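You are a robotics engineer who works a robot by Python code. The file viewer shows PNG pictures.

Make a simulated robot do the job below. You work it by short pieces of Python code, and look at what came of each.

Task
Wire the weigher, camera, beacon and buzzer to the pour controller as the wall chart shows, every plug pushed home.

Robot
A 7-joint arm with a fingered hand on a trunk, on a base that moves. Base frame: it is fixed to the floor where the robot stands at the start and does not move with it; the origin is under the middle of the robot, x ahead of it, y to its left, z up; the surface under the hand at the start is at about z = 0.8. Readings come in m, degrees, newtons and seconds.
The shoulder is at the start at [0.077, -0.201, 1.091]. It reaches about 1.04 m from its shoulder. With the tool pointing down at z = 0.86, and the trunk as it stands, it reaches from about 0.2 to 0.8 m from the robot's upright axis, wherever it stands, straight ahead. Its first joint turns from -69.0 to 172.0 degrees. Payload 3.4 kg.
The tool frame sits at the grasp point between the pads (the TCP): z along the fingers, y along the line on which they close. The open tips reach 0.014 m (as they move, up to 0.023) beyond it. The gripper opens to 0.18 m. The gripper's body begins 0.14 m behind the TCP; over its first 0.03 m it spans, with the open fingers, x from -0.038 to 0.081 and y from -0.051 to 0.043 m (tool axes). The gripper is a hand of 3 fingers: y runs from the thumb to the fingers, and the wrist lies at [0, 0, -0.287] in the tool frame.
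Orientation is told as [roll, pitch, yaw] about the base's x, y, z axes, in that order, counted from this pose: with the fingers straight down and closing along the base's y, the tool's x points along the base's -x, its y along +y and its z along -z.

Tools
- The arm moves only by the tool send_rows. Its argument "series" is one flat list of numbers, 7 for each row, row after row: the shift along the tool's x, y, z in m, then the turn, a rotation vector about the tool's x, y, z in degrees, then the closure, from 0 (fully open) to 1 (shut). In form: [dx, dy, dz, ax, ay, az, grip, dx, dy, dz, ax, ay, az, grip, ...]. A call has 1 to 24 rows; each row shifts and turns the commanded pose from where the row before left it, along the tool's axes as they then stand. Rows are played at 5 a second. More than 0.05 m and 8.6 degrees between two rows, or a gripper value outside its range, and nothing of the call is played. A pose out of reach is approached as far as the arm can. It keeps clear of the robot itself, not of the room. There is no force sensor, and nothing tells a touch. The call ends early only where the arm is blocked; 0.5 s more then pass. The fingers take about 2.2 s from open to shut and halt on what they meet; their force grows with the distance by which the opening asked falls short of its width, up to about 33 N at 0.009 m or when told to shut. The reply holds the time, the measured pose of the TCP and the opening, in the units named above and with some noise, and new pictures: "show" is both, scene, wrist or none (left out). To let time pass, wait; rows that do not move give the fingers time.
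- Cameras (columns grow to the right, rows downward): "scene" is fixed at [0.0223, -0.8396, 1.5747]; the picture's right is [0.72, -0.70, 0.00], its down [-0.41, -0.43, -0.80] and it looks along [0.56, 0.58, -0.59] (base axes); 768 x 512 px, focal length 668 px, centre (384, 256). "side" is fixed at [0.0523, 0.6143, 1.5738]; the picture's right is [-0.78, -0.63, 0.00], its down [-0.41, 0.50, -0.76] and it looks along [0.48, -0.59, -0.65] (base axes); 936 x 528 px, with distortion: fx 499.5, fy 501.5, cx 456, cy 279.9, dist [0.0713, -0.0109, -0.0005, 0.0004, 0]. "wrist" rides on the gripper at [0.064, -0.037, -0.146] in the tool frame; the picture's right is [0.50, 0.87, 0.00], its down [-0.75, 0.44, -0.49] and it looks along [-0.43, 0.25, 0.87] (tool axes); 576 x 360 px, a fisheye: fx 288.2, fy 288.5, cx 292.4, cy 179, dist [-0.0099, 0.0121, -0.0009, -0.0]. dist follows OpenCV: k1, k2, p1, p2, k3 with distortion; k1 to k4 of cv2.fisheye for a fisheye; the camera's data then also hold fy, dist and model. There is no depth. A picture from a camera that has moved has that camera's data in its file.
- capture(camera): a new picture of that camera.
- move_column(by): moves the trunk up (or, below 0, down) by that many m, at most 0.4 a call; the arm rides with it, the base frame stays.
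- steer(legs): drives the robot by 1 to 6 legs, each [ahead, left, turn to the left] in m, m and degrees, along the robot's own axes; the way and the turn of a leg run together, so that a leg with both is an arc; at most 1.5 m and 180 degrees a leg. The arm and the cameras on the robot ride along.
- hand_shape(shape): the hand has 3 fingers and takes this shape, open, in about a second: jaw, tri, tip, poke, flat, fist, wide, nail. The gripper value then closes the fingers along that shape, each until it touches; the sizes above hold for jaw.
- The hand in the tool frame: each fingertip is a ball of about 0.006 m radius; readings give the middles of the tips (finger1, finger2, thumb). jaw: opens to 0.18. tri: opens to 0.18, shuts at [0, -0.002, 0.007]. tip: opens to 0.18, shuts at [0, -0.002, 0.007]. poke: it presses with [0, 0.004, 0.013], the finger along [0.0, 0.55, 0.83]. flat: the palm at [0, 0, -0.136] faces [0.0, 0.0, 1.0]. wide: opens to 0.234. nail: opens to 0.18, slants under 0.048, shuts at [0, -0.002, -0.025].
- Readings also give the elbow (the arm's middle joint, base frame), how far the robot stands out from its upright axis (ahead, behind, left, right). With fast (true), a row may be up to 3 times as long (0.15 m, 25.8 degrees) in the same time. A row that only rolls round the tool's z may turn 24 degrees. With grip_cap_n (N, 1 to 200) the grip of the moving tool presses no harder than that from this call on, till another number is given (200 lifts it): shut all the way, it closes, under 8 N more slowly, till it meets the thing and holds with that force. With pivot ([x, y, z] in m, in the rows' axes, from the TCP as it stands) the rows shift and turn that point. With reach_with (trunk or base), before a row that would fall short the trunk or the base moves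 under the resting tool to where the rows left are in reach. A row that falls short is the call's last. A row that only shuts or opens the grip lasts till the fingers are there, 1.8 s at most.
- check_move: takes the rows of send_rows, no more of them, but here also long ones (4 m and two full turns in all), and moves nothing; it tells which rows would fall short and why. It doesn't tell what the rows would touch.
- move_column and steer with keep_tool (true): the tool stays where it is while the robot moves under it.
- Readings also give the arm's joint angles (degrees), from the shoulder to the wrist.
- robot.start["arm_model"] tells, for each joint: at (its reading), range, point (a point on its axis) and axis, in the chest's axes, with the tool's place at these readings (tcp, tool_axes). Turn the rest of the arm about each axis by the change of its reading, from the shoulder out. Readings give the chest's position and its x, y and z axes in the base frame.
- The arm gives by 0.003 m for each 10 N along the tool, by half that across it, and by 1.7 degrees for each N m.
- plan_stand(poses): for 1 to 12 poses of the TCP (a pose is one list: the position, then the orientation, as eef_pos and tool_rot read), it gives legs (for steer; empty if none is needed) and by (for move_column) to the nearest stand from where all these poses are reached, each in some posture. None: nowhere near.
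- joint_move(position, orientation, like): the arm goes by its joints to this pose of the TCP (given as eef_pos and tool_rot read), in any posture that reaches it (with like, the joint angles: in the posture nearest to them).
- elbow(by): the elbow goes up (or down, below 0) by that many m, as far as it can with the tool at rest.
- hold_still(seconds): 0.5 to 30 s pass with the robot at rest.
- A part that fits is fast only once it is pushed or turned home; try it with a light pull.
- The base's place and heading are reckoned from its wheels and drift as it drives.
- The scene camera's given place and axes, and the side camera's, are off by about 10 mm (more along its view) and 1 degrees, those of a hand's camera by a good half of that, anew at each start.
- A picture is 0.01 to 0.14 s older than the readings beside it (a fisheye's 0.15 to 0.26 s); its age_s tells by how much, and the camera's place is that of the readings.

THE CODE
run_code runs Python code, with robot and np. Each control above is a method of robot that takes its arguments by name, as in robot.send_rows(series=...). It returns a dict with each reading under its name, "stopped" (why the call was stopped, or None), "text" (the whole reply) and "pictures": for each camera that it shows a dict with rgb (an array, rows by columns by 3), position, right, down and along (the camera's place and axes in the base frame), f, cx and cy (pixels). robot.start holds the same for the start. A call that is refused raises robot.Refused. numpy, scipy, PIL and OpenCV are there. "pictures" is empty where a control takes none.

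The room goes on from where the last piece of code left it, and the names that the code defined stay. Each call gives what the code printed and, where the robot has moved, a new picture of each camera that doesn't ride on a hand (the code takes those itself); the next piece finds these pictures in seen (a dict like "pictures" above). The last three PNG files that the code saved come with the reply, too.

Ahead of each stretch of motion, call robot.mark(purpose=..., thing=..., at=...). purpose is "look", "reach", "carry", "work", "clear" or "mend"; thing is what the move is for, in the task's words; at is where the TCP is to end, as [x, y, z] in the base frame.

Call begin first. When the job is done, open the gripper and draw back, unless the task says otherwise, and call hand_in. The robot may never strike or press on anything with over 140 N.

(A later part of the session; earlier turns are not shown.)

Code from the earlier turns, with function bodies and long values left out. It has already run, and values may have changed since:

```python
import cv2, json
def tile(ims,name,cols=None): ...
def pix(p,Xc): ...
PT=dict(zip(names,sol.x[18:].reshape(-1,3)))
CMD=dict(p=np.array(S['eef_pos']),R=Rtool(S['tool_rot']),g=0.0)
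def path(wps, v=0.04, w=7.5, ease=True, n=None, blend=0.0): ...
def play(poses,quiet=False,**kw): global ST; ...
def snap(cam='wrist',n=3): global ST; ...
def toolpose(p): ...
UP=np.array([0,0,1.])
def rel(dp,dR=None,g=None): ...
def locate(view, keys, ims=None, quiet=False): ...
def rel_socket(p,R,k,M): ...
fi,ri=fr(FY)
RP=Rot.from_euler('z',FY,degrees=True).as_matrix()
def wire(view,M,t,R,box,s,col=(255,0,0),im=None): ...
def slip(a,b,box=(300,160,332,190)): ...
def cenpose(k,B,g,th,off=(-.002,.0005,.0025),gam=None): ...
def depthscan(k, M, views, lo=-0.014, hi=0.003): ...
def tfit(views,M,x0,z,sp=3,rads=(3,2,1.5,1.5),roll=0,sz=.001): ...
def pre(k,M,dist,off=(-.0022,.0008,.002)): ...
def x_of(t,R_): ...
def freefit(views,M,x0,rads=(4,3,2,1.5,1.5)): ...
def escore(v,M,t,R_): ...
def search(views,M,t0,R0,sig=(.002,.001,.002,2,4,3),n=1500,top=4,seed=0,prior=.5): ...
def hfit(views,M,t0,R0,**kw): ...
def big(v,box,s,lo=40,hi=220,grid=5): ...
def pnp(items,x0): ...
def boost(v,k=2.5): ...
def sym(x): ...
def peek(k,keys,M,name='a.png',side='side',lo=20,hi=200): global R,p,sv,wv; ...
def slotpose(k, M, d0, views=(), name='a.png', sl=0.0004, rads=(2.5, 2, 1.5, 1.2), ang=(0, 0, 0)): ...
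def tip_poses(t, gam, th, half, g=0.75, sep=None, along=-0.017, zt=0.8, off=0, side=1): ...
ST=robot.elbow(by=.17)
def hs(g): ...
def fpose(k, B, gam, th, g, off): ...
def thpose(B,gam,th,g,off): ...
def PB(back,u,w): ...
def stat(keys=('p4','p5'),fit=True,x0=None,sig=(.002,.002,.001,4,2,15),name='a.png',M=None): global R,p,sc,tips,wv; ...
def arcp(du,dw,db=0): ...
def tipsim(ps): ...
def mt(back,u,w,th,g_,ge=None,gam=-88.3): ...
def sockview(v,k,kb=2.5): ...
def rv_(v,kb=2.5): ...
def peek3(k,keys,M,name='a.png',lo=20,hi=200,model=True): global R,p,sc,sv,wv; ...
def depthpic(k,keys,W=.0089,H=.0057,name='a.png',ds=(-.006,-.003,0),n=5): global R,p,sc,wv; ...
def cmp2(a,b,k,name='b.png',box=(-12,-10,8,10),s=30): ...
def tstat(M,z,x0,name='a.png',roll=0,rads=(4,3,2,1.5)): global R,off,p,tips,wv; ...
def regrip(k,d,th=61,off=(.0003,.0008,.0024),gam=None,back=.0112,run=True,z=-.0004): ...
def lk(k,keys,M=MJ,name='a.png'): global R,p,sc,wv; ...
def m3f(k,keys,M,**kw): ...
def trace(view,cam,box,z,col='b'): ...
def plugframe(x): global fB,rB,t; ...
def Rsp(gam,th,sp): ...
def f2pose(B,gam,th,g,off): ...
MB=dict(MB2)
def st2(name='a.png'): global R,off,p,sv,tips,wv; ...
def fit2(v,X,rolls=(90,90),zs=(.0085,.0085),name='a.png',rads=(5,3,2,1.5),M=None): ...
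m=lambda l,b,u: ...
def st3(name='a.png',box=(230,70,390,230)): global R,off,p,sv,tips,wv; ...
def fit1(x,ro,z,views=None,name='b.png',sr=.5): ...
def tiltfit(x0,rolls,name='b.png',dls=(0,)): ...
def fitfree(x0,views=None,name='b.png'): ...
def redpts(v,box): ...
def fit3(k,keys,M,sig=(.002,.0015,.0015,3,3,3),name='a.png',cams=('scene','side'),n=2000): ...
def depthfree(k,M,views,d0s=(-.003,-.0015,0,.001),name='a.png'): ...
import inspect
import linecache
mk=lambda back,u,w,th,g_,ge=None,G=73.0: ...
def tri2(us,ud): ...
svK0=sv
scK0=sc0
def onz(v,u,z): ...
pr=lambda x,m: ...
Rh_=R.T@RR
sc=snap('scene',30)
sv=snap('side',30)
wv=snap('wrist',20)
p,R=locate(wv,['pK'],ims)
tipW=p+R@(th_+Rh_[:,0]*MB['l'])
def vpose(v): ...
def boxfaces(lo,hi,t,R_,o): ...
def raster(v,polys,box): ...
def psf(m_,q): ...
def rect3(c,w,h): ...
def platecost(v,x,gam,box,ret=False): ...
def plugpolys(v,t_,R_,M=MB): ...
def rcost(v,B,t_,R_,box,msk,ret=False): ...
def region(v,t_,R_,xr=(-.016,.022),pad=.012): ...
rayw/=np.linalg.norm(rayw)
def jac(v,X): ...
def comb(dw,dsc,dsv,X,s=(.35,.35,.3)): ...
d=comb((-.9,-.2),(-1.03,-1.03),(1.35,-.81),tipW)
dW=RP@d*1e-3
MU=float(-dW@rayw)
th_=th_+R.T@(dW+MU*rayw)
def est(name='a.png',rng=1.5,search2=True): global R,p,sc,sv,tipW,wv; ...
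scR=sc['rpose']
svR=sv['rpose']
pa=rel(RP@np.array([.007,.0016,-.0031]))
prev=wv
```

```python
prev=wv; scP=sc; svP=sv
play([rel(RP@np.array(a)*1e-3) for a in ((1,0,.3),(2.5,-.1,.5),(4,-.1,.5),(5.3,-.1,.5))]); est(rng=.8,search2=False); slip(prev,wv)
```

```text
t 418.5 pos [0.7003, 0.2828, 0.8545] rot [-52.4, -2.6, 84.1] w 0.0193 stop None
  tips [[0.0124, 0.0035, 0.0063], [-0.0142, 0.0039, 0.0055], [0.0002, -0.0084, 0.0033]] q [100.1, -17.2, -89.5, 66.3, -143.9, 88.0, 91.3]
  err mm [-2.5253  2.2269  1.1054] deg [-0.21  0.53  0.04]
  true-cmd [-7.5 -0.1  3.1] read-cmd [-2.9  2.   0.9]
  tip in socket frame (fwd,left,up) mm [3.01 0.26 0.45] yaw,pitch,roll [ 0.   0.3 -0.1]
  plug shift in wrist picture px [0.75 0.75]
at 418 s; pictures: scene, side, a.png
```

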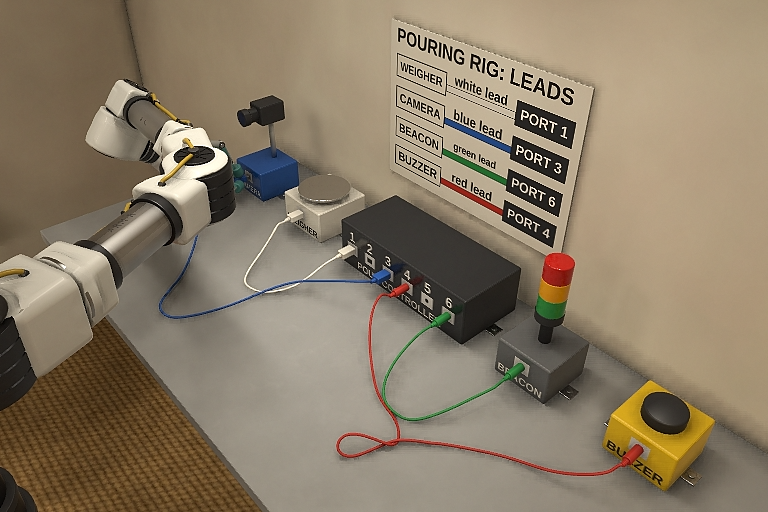

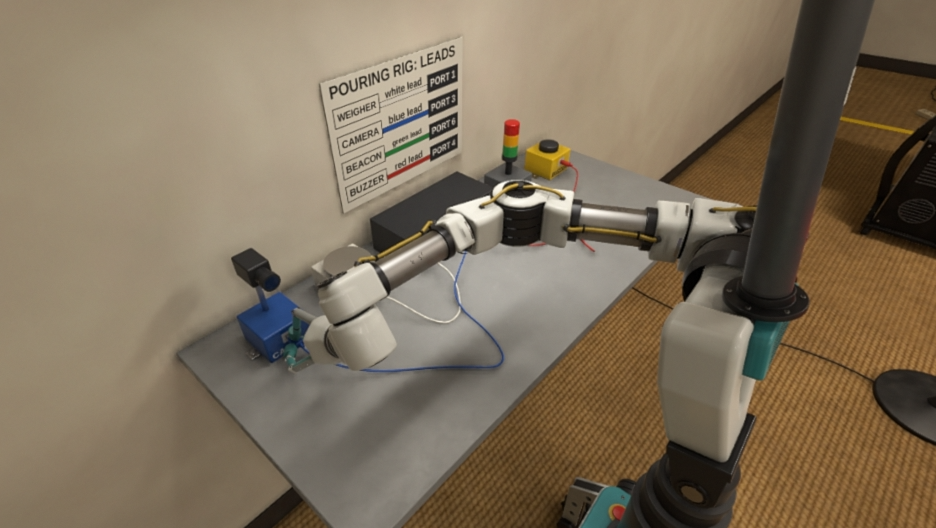

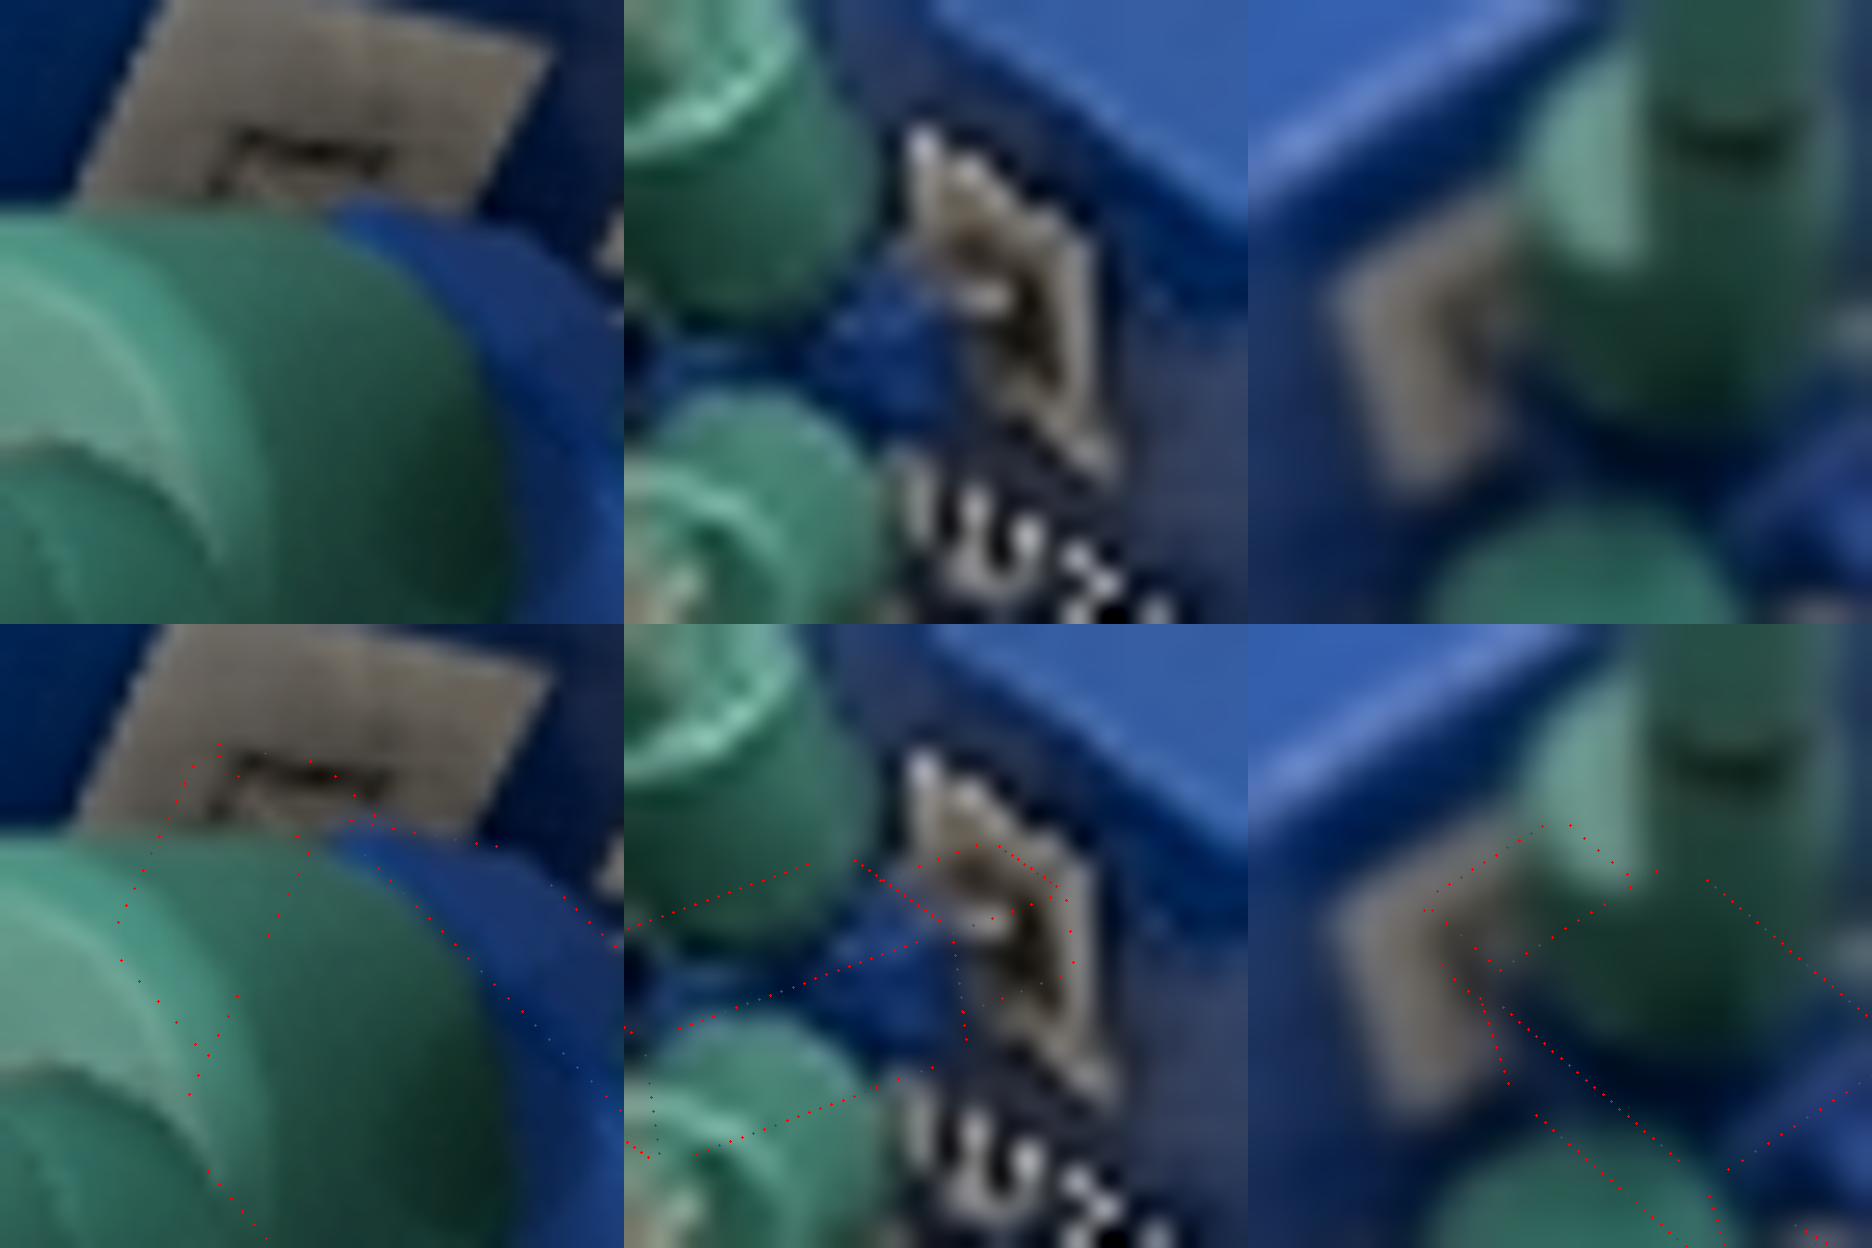

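```python
prev=wv; scP=sc; svP=sv; wkin=wv
ps=[rel((fi*a-UP*b)*1e-3,g=.96) for a,b in ((.6,.1),(1.5,.2),(3,.3),(4.5,.3),(6,.3))]
play(ps,grip_cap_n=15); est(search2=False); slip(prev,wv)
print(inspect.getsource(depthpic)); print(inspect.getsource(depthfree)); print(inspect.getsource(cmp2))
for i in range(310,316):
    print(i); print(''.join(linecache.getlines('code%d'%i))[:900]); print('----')
```

```text
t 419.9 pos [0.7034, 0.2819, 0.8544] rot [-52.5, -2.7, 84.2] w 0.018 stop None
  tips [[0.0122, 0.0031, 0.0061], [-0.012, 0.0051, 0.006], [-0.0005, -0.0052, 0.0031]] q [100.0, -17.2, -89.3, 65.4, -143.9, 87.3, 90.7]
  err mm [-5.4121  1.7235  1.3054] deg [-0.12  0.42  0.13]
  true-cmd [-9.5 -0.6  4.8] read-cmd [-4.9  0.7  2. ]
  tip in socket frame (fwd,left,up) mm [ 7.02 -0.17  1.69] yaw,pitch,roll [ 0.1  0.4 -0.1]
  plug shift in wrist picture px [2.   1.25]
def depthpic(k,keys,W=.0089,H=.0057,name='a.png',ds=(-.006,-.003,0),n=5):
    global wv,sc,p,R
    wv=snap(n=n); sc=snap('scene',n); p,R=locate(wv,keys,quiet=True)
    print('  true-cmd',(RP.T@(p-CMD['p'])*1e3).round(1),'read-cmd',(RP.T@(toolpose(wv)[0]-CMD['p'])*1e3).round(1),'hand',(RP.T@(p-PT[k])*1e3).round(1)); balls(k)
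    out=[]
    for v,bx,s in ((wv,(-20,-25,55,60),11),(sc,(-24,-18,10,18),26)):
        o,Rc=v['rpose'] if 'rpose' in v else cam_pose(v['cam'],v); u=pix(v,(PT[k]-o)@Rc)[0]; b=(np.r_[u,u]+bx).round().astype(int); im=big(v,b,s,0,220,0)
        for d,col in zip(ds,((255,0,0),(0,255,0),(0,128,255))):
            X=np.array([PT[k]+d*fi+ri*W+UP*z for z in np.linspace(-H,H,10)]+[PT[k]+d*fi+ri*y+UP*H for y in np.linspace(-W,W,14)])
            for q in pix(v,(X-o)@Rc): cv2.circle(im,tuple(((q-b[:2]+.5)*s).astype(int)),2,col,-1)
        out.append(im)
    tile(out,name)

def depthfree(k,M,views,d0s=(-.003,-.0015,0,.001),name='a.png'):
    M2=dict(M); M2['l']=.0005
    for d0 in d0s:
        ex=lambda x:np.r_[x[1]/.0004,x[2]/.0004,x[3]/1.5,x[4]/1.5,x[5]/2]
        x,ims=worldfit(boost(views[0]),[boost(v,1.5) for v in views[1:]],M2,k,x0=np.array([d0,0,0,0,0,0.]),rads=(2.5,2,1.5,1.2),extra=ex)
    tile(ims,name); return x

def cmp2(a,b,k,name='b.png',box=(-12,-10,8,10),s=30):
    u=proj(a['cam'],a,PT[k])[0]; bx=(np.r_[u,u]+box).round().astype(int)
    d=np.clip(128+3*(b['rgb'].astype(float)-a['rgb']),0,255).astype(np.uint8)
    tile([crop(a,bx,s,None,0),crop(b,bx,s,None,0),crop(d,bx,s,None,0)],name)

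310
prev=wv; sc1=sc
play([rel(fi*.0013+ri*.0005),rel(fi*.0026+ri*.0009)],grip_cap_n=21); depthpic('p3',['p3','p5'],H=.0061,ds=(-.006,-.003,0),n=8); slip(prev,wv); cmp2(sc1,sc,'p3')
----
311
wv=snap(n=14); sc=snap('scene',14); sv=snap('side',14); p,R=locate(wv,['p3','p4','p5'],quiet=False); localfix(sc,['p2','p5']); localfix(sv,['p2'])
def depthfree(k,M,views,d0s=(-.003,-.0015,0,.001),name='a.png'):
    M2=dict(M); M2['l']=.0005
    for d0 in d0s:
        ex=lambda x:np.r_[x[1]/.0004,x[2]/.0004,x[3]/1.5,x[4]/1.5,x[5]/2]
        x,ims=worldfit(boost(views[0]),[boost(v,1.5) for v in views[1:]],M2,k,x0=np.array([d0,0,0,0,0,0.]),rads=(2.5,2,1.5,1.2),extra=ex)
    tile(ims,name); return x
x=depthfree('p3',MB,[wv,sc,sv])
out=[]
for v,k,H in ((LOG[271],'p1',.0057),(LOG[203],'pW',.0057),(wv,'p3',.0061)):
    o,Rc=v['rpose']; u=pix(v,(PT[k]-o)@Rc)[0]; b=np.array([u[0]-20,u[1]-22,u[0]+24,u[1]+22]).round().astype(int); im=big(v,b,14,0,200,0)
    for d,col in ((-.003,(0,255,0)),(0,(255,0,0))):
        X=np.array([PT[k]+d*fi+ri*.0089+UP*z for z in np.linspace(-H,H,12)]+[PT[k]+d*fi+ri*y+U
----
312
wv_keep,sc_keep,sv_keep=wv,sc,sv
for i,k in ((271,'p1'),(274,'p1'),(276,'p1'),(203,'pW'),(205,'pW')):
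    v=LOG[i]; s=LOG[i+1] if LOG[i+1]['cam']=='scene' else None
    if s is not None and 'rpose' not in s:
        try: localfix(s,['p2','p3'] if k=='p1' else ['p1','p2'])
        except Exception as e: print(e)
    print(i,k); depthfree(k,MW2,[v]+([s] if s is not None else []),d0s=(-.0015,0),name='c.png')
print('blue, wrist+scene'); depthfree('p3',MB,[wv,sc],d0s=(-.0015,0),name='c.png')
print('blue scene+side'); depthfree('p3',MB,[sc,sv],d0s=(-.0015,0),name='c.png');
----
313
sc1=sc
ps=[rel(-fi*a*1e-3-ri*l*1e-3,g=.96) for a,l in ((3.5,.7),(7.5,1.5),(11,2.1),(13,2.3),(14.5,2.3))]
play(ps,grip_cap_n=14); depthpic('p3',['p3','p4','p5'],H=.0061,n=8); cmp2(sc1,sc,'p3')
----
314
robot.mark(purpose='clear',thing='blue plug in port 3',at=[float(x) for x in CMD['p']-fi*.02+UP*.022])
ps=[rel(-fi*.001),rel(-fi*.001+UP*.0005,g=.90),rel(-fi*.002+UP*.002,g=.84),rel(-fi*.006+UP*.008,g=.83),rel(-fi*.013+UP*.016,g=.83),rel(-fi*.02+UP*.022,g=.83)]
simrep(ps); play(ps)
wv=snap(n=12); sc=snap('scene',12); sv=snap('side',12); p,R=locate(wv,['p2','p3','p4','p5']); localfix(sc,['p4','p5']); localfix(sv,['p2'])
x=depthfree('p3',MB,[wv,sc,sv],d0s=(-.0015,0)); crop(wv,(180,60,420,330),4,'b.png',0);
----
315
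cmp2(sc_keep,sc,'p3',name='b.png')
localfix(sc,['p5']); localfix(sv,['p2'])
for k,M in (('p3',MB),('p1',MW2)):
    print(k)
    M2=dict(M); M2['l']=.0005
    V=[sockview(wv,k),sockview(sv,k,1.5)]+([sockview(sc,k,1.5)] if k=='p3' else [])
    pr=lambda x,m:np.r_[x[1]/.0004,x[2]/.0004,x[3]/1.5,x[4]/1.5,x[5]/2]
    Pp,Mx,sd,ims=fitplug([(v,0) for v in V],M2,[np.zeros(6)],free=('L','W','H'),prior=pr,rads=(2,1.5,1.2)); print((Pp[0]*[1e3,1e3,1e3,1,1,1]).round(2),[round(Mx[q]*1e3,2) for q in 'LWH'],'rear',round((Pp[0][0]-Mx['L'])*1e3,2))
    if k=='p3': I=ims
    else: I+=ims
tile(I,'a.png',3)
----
at 420 s; pictures: scene, side, a.png
```

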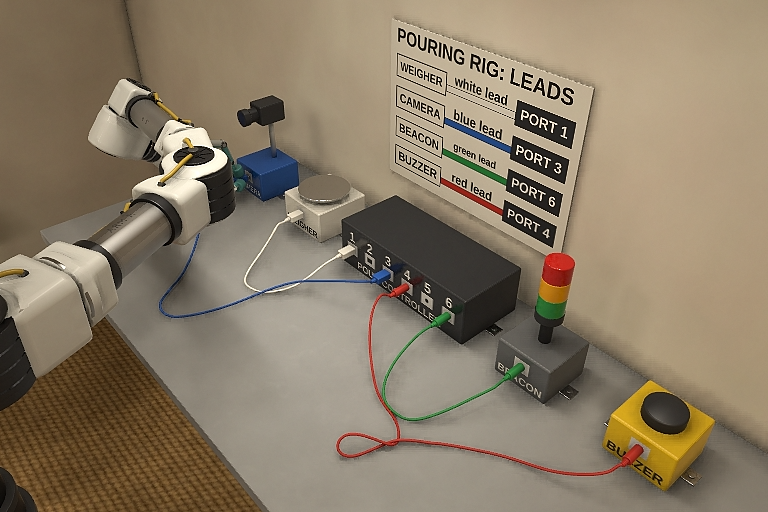

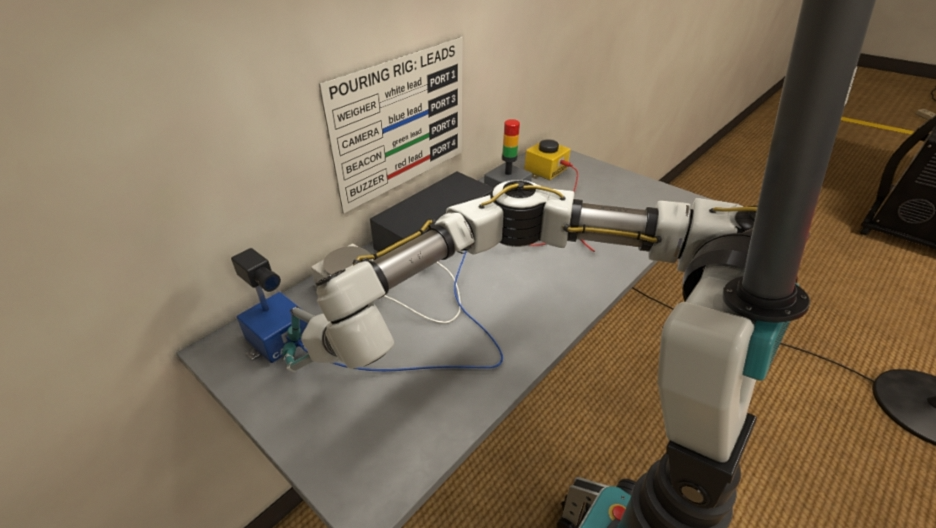

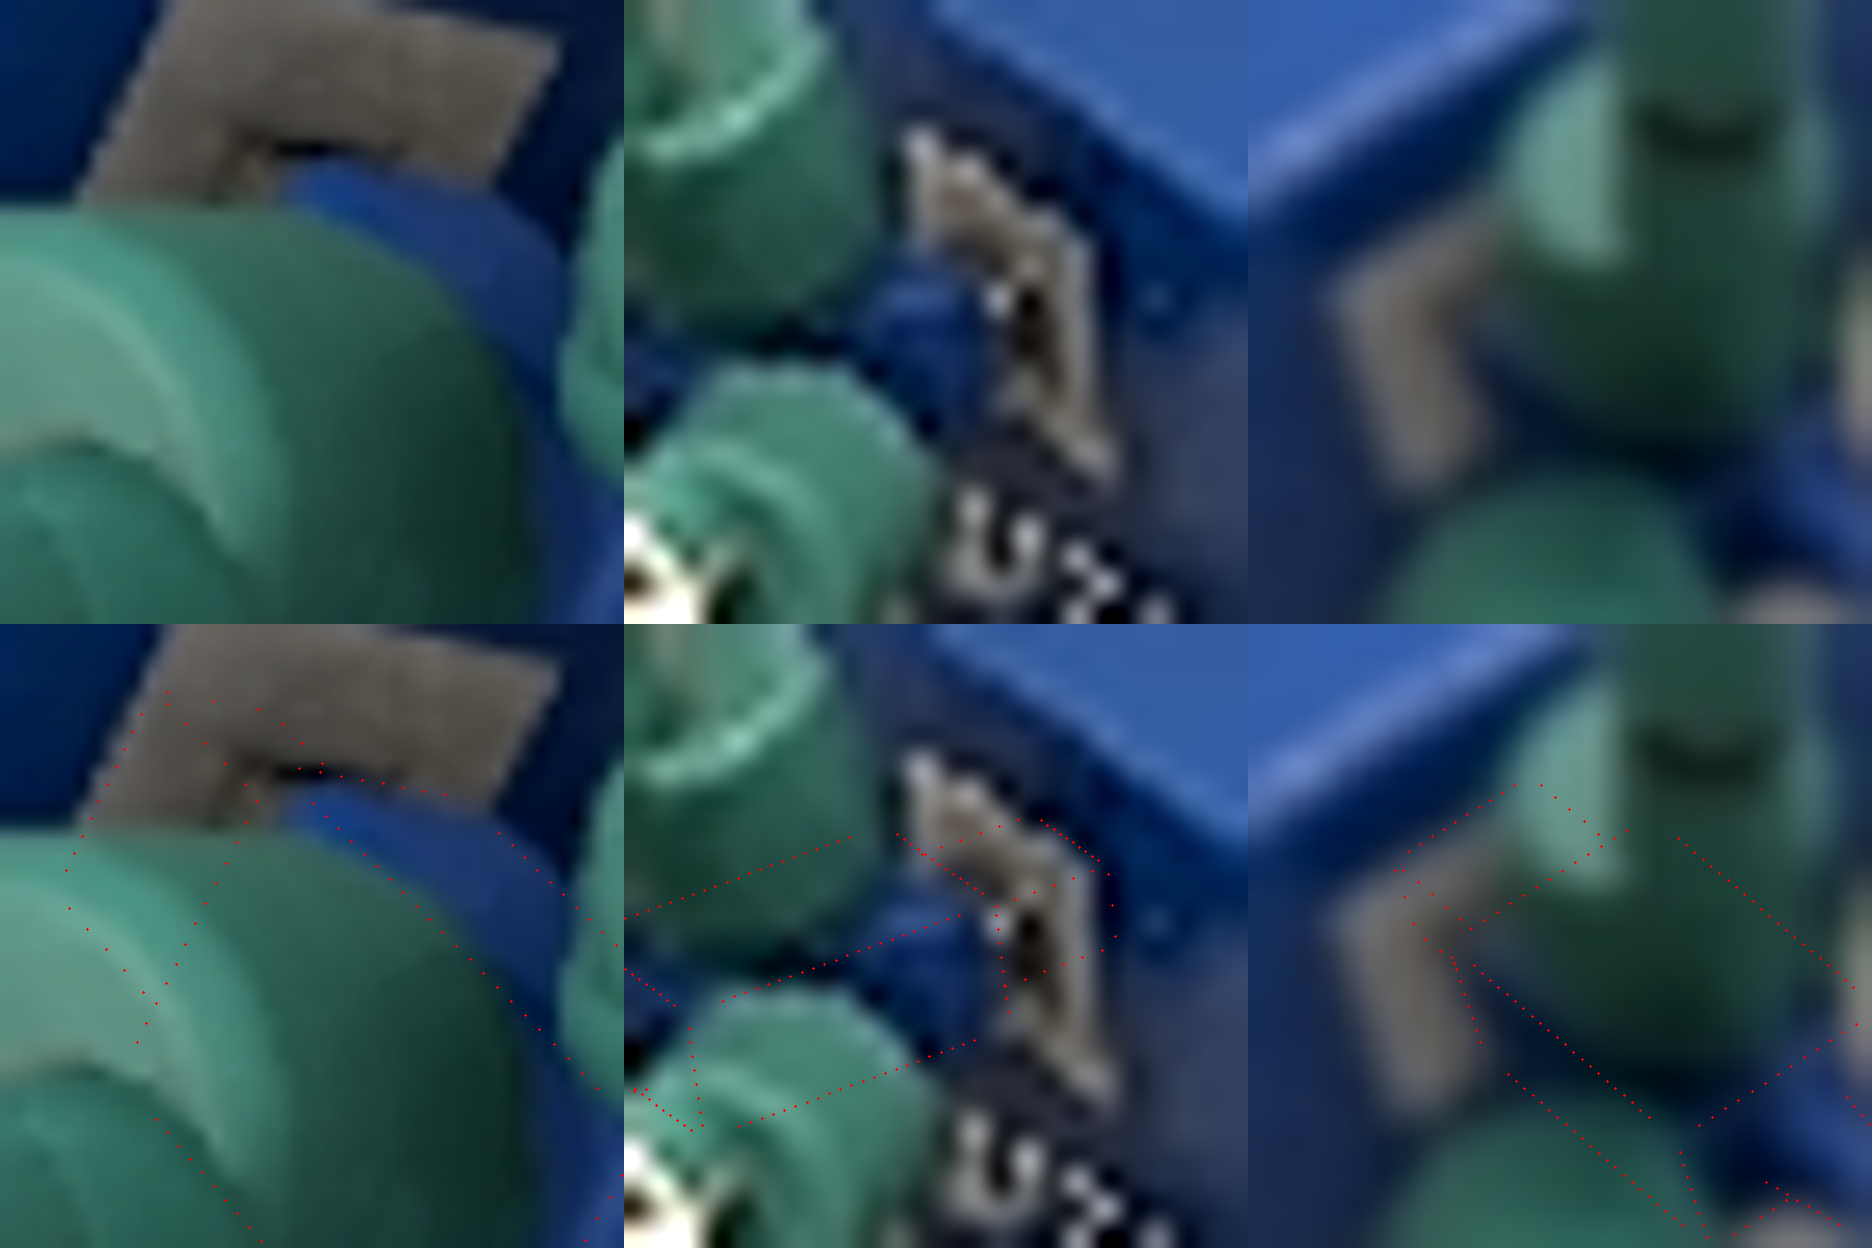

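```python
def dpic(name='a.png',ds=(-.006,-.003,0)):
    est('c.png',search2=False); out=[]
    for v,h,s in ((wv,22,14),(sc,11,28),(sv,11,28)):
        o,Rc=vpose(v); u=pix(v,(PT['pK']-.004*fi-o)@Rc)[0].round().astype(int); b=np.array([u[0]-h,u[1]-h,u[0]+h,u[1]+h]); im=big(v,b,s,10,150,0); out.append(im.copy())
        sg=-1 if v['cam']=='side' else 1
        for d,col in zip(ds,((255,0,0),(0,255,0),(255,255,0))):
            X=np.array([PT['pK']+d*fi+sg*ri*.0089+UP*z for z in np.linspace(-.0061,.0061,10)]+[PT['pK']+d*fi+ri*y+UP*.0061 for y in np.linspace(-.0089,.0089,14)])
            for q in pix(v,(X-o)@Rc): cv2.circle(im,tuple(((q-b[:2]+.5)*s).astype(int)),2,col,-1)
        out.append(im)
    import os; os.remove('c.png'); tile(out[0::2]+out[1::2],name,3)
prev=wv; scP=sc; svP=sv
play([rel(fi*.002-UP*.0002),rel(fi*.004-UP*.0005),rel(fi*.0058-UP*.0007)],grip_cap_n=18); dpic(); slip(prev,wv)
```

```text
t 421.1 pos [0.7075, 0.2833, 0.8556] rot [-52.2, -2.7, 84.3] w 0.0188 stop None
  tips [[0.012, 0.004, 0.0046], [-0.0115, 0.0051, 0.0051], [0.0001, -0.0034, 0.0025]] q [99.9, -17.3, -89.2, 64.5, -143.8, 86.7, 90.1]
  err mm [-7.0995  3.5069  3.2054] deg [-0.09  0.71  0.25]
  true-cmd [-10.9   0.7   4.4] read-cmd [-6.5  1.4  1.1]
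  tip in socket frame (fwd,left,up) mm [11.39  1.1   0.49] yaw,pitch,roll [ 0.1  0.6 -0.1]
  plug shift in wrist picture px [2.25 2.  ]
at 421 s; pictures: scene, side, a.png
```

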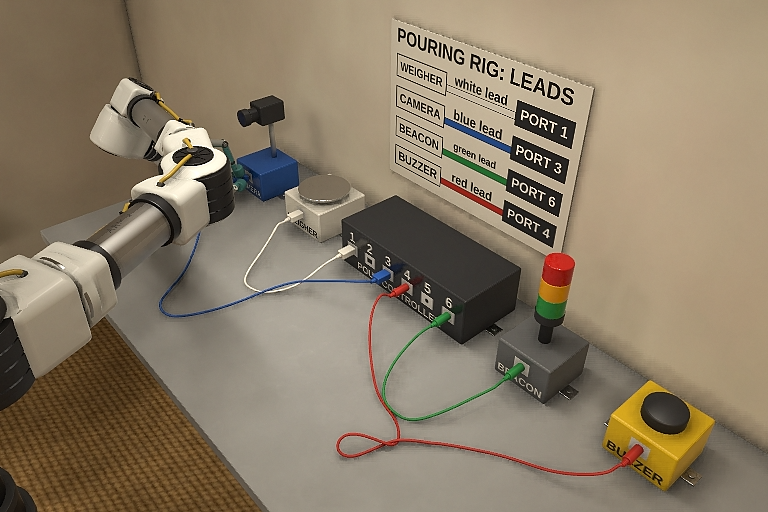

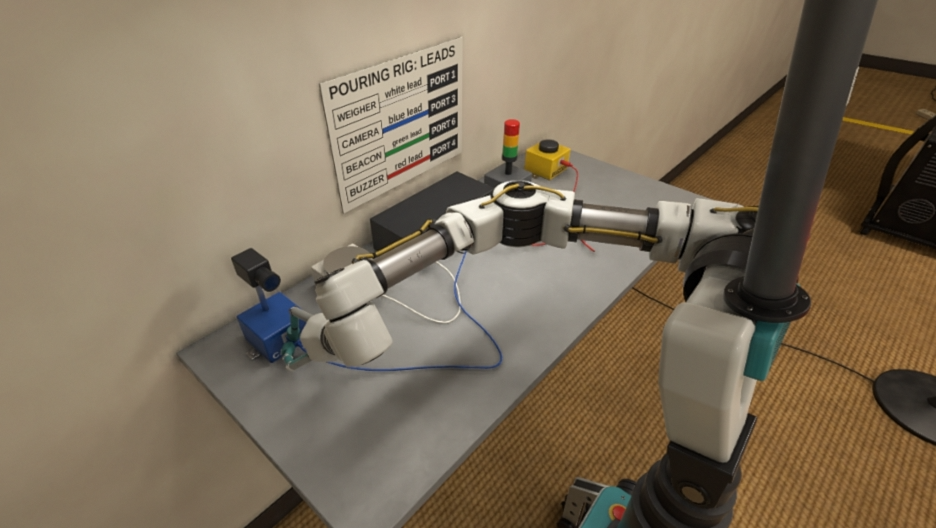

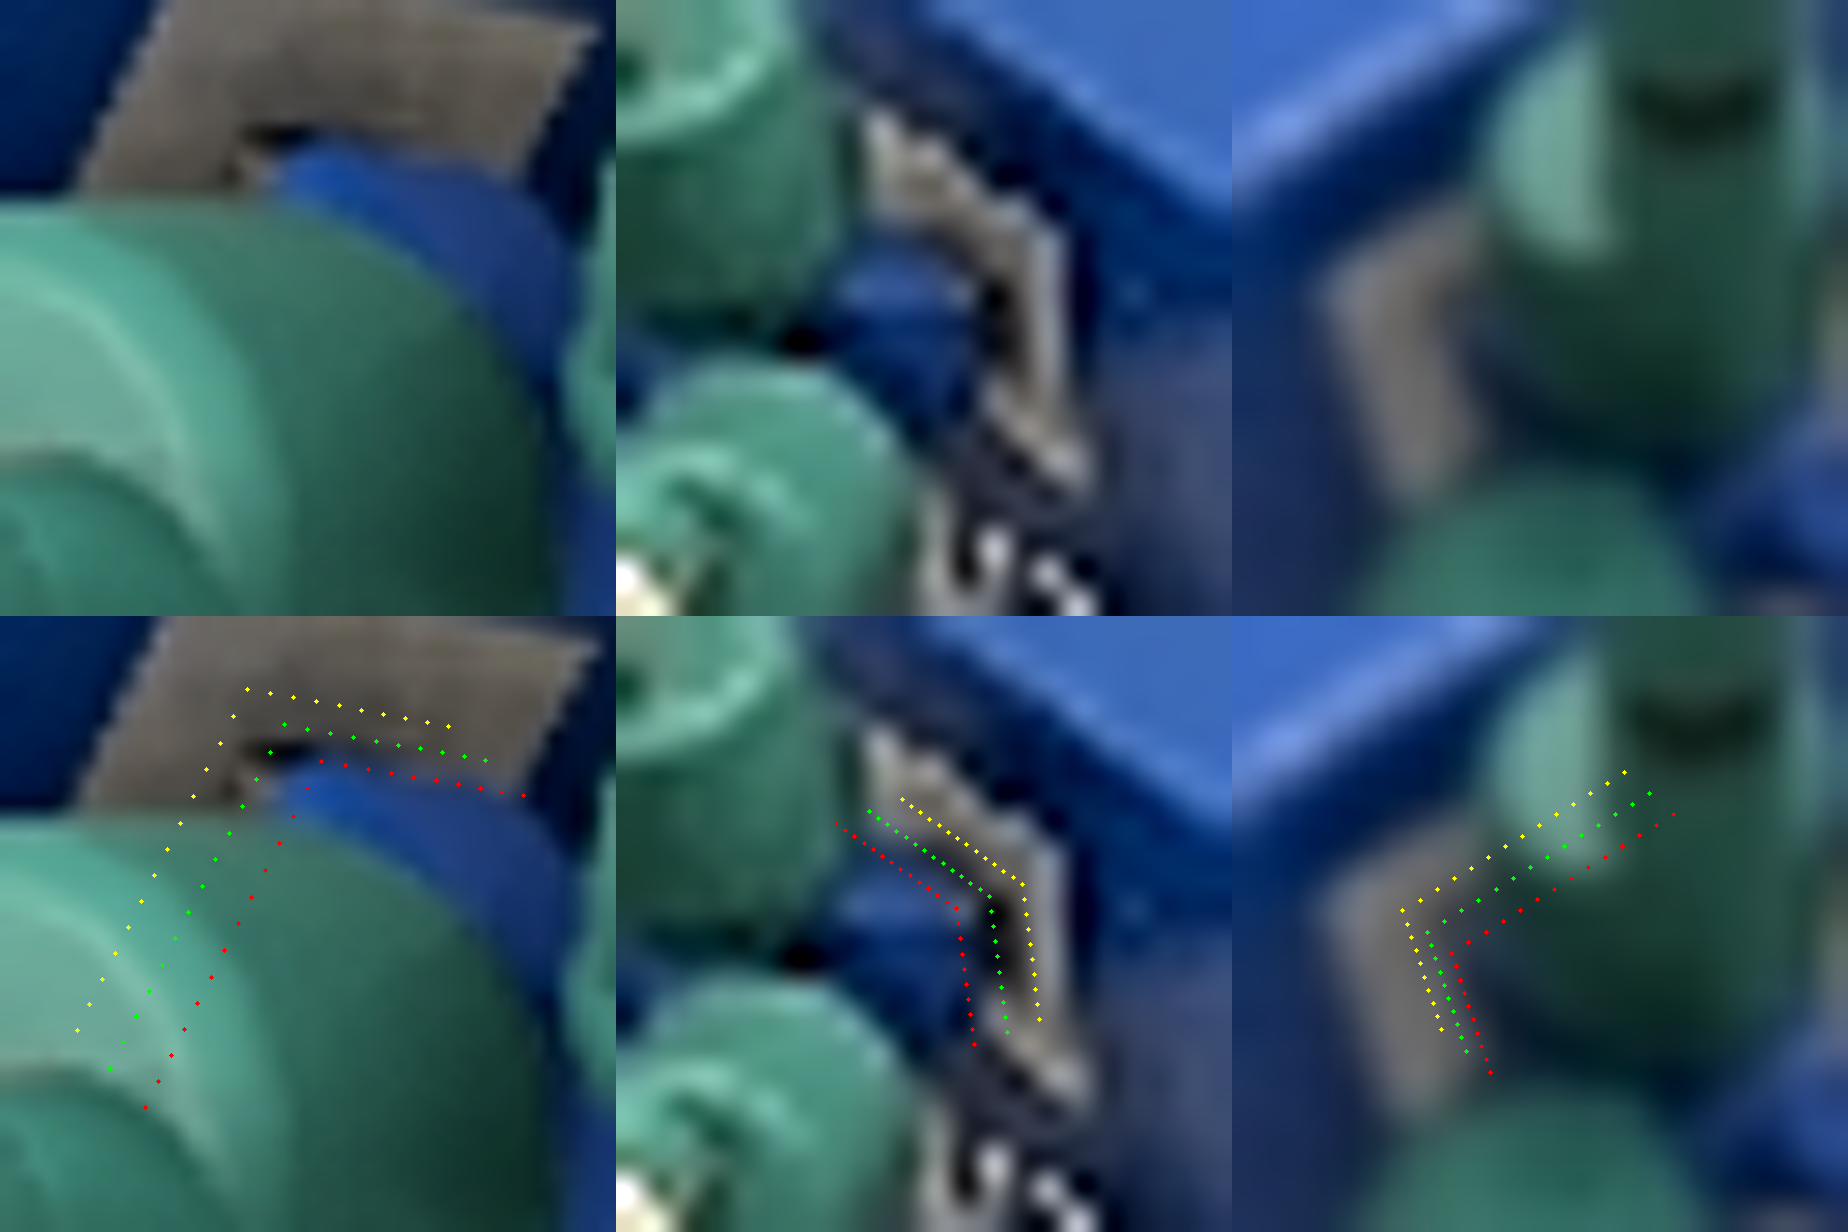

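```python
bl=lambda:print('  balls (fwd,left,up)',(((np.array(ST['fingertips'])@R.T+p)-PT['pK'])@RP*1e3).round(1).tolist())
bl(); prev=wv; scP=sc; svP=sv
play([rel(fi*.002+ri*.0004),rel(fi*.004+ri*.0008-UP*.0001),rel(fi*.0055+ri*.001-UP*.0002)],grip_cap_n=22); dpic(); slip(prev,wv); bl()
```

```text
balls (fwd,left,up) [[-29.1, -11.7, 3.0], [-28.6, 11.8, 2.9], [-25.8, -0.3, 10.7]]
t 422.4 pos [0.7113, 0.2817, 0.8551] rot [-52.3, -2.7, 84.5] w 0.0192 stop None
  tips [[0.013, 0.005, 0.0043], [-0.0115, 0.0051, 0.0051], [0.0, -0.0014, 0.0014]] q [99.9, -17.2, -89.2, 63.9, -143.8, 86.0, 89.6]
  err mm [-8.7213  3.2683  2.9054] deg [-0.1   0.62  0.44]
  true-cmd [-12.4   1.3   4.7] read-cmd [-8.4  2.3  1.2]
  tip in socket frame (fwd,left,up) mm [15.41  0.78  0.75] yaw,pitch,roll [ 0.2  0.4 -0.1]
  plug shift in wrist picture px [1.75 0.5 ]
  balls (fwd,left,up) [[-25.9, -13.1, 2.5], [-24.6, 11.4, 3.1], [-23.9, -0.5, 9.9]]
at 422 s; pictures: scene, side, a.png
```

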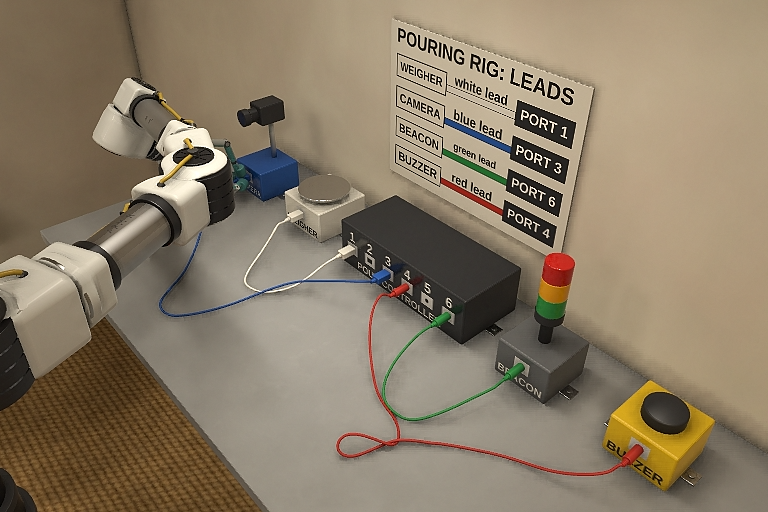

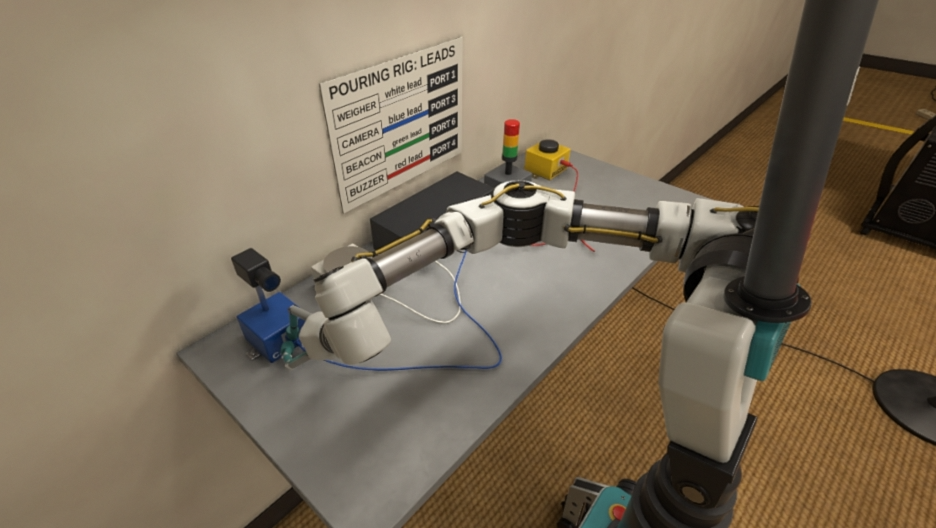

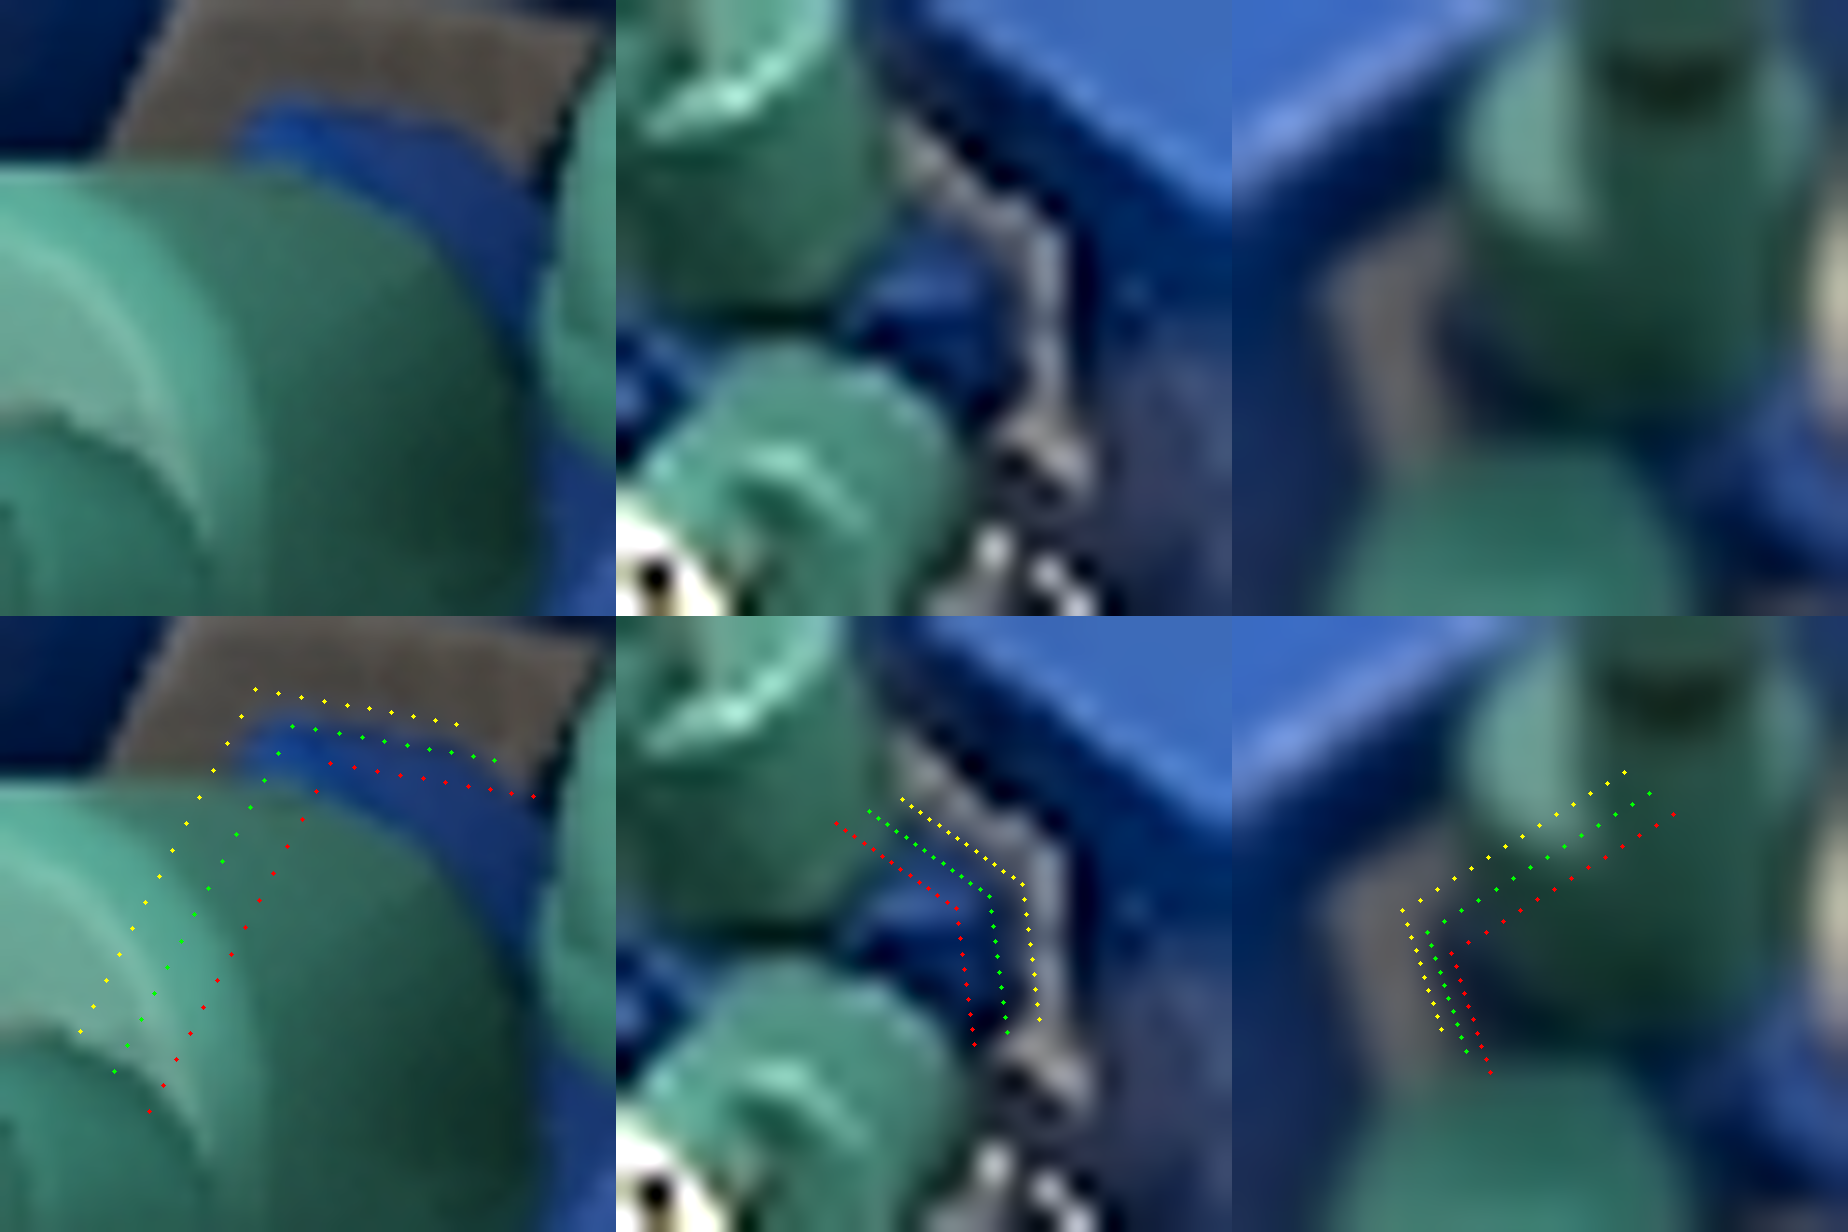

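```python
prev=wv; scP=sc; svP=sv
play([rel(fi*.0015+ri*.0003),rel(fi*.003+ri*.0006),rel(fi*.0042+ri*.0008)],grip_cap_n=22); dpic(); slip(prev,wv); bl(); cmp2(scP,sc,'pK')
```

```text
t 423.4 pos [0.7132, 0.2817, 0.8551] rot [-52.1, -2.6, 84.5] w 0.0193 stop None
  tips [[0.013, 0.005, 0.0043], [-0.013, 0.0051, 0.0046], [0.0, -0.0014, 0.0014]] q [99.9, -17.2, -89.1, 63.5, -143.7, 85.7, 89.3]
  err mm [-10.9593   4.3442   2.9054] deg [-0.18  0.82  0.45]
  true-cmd [-15.3   2.1   5.1] read-cmd [-11.8   3.8   1.4]
  tip in socket frame (fwd,left,up) mm [16.7   0.83  0.93] yaw,pitch,roll [ 0.2  0.6 -0.1]
  plug shift in wrist picture px [1.75 0.5 ]
  balls (fwd,left,up) [[-24.6, -13.0, 2.8], [-23.6, 12.9, 3.8], [-22.6, -0.4, 10.3]]
at 423 s; pictures: scene, side, a.png, b.png
```

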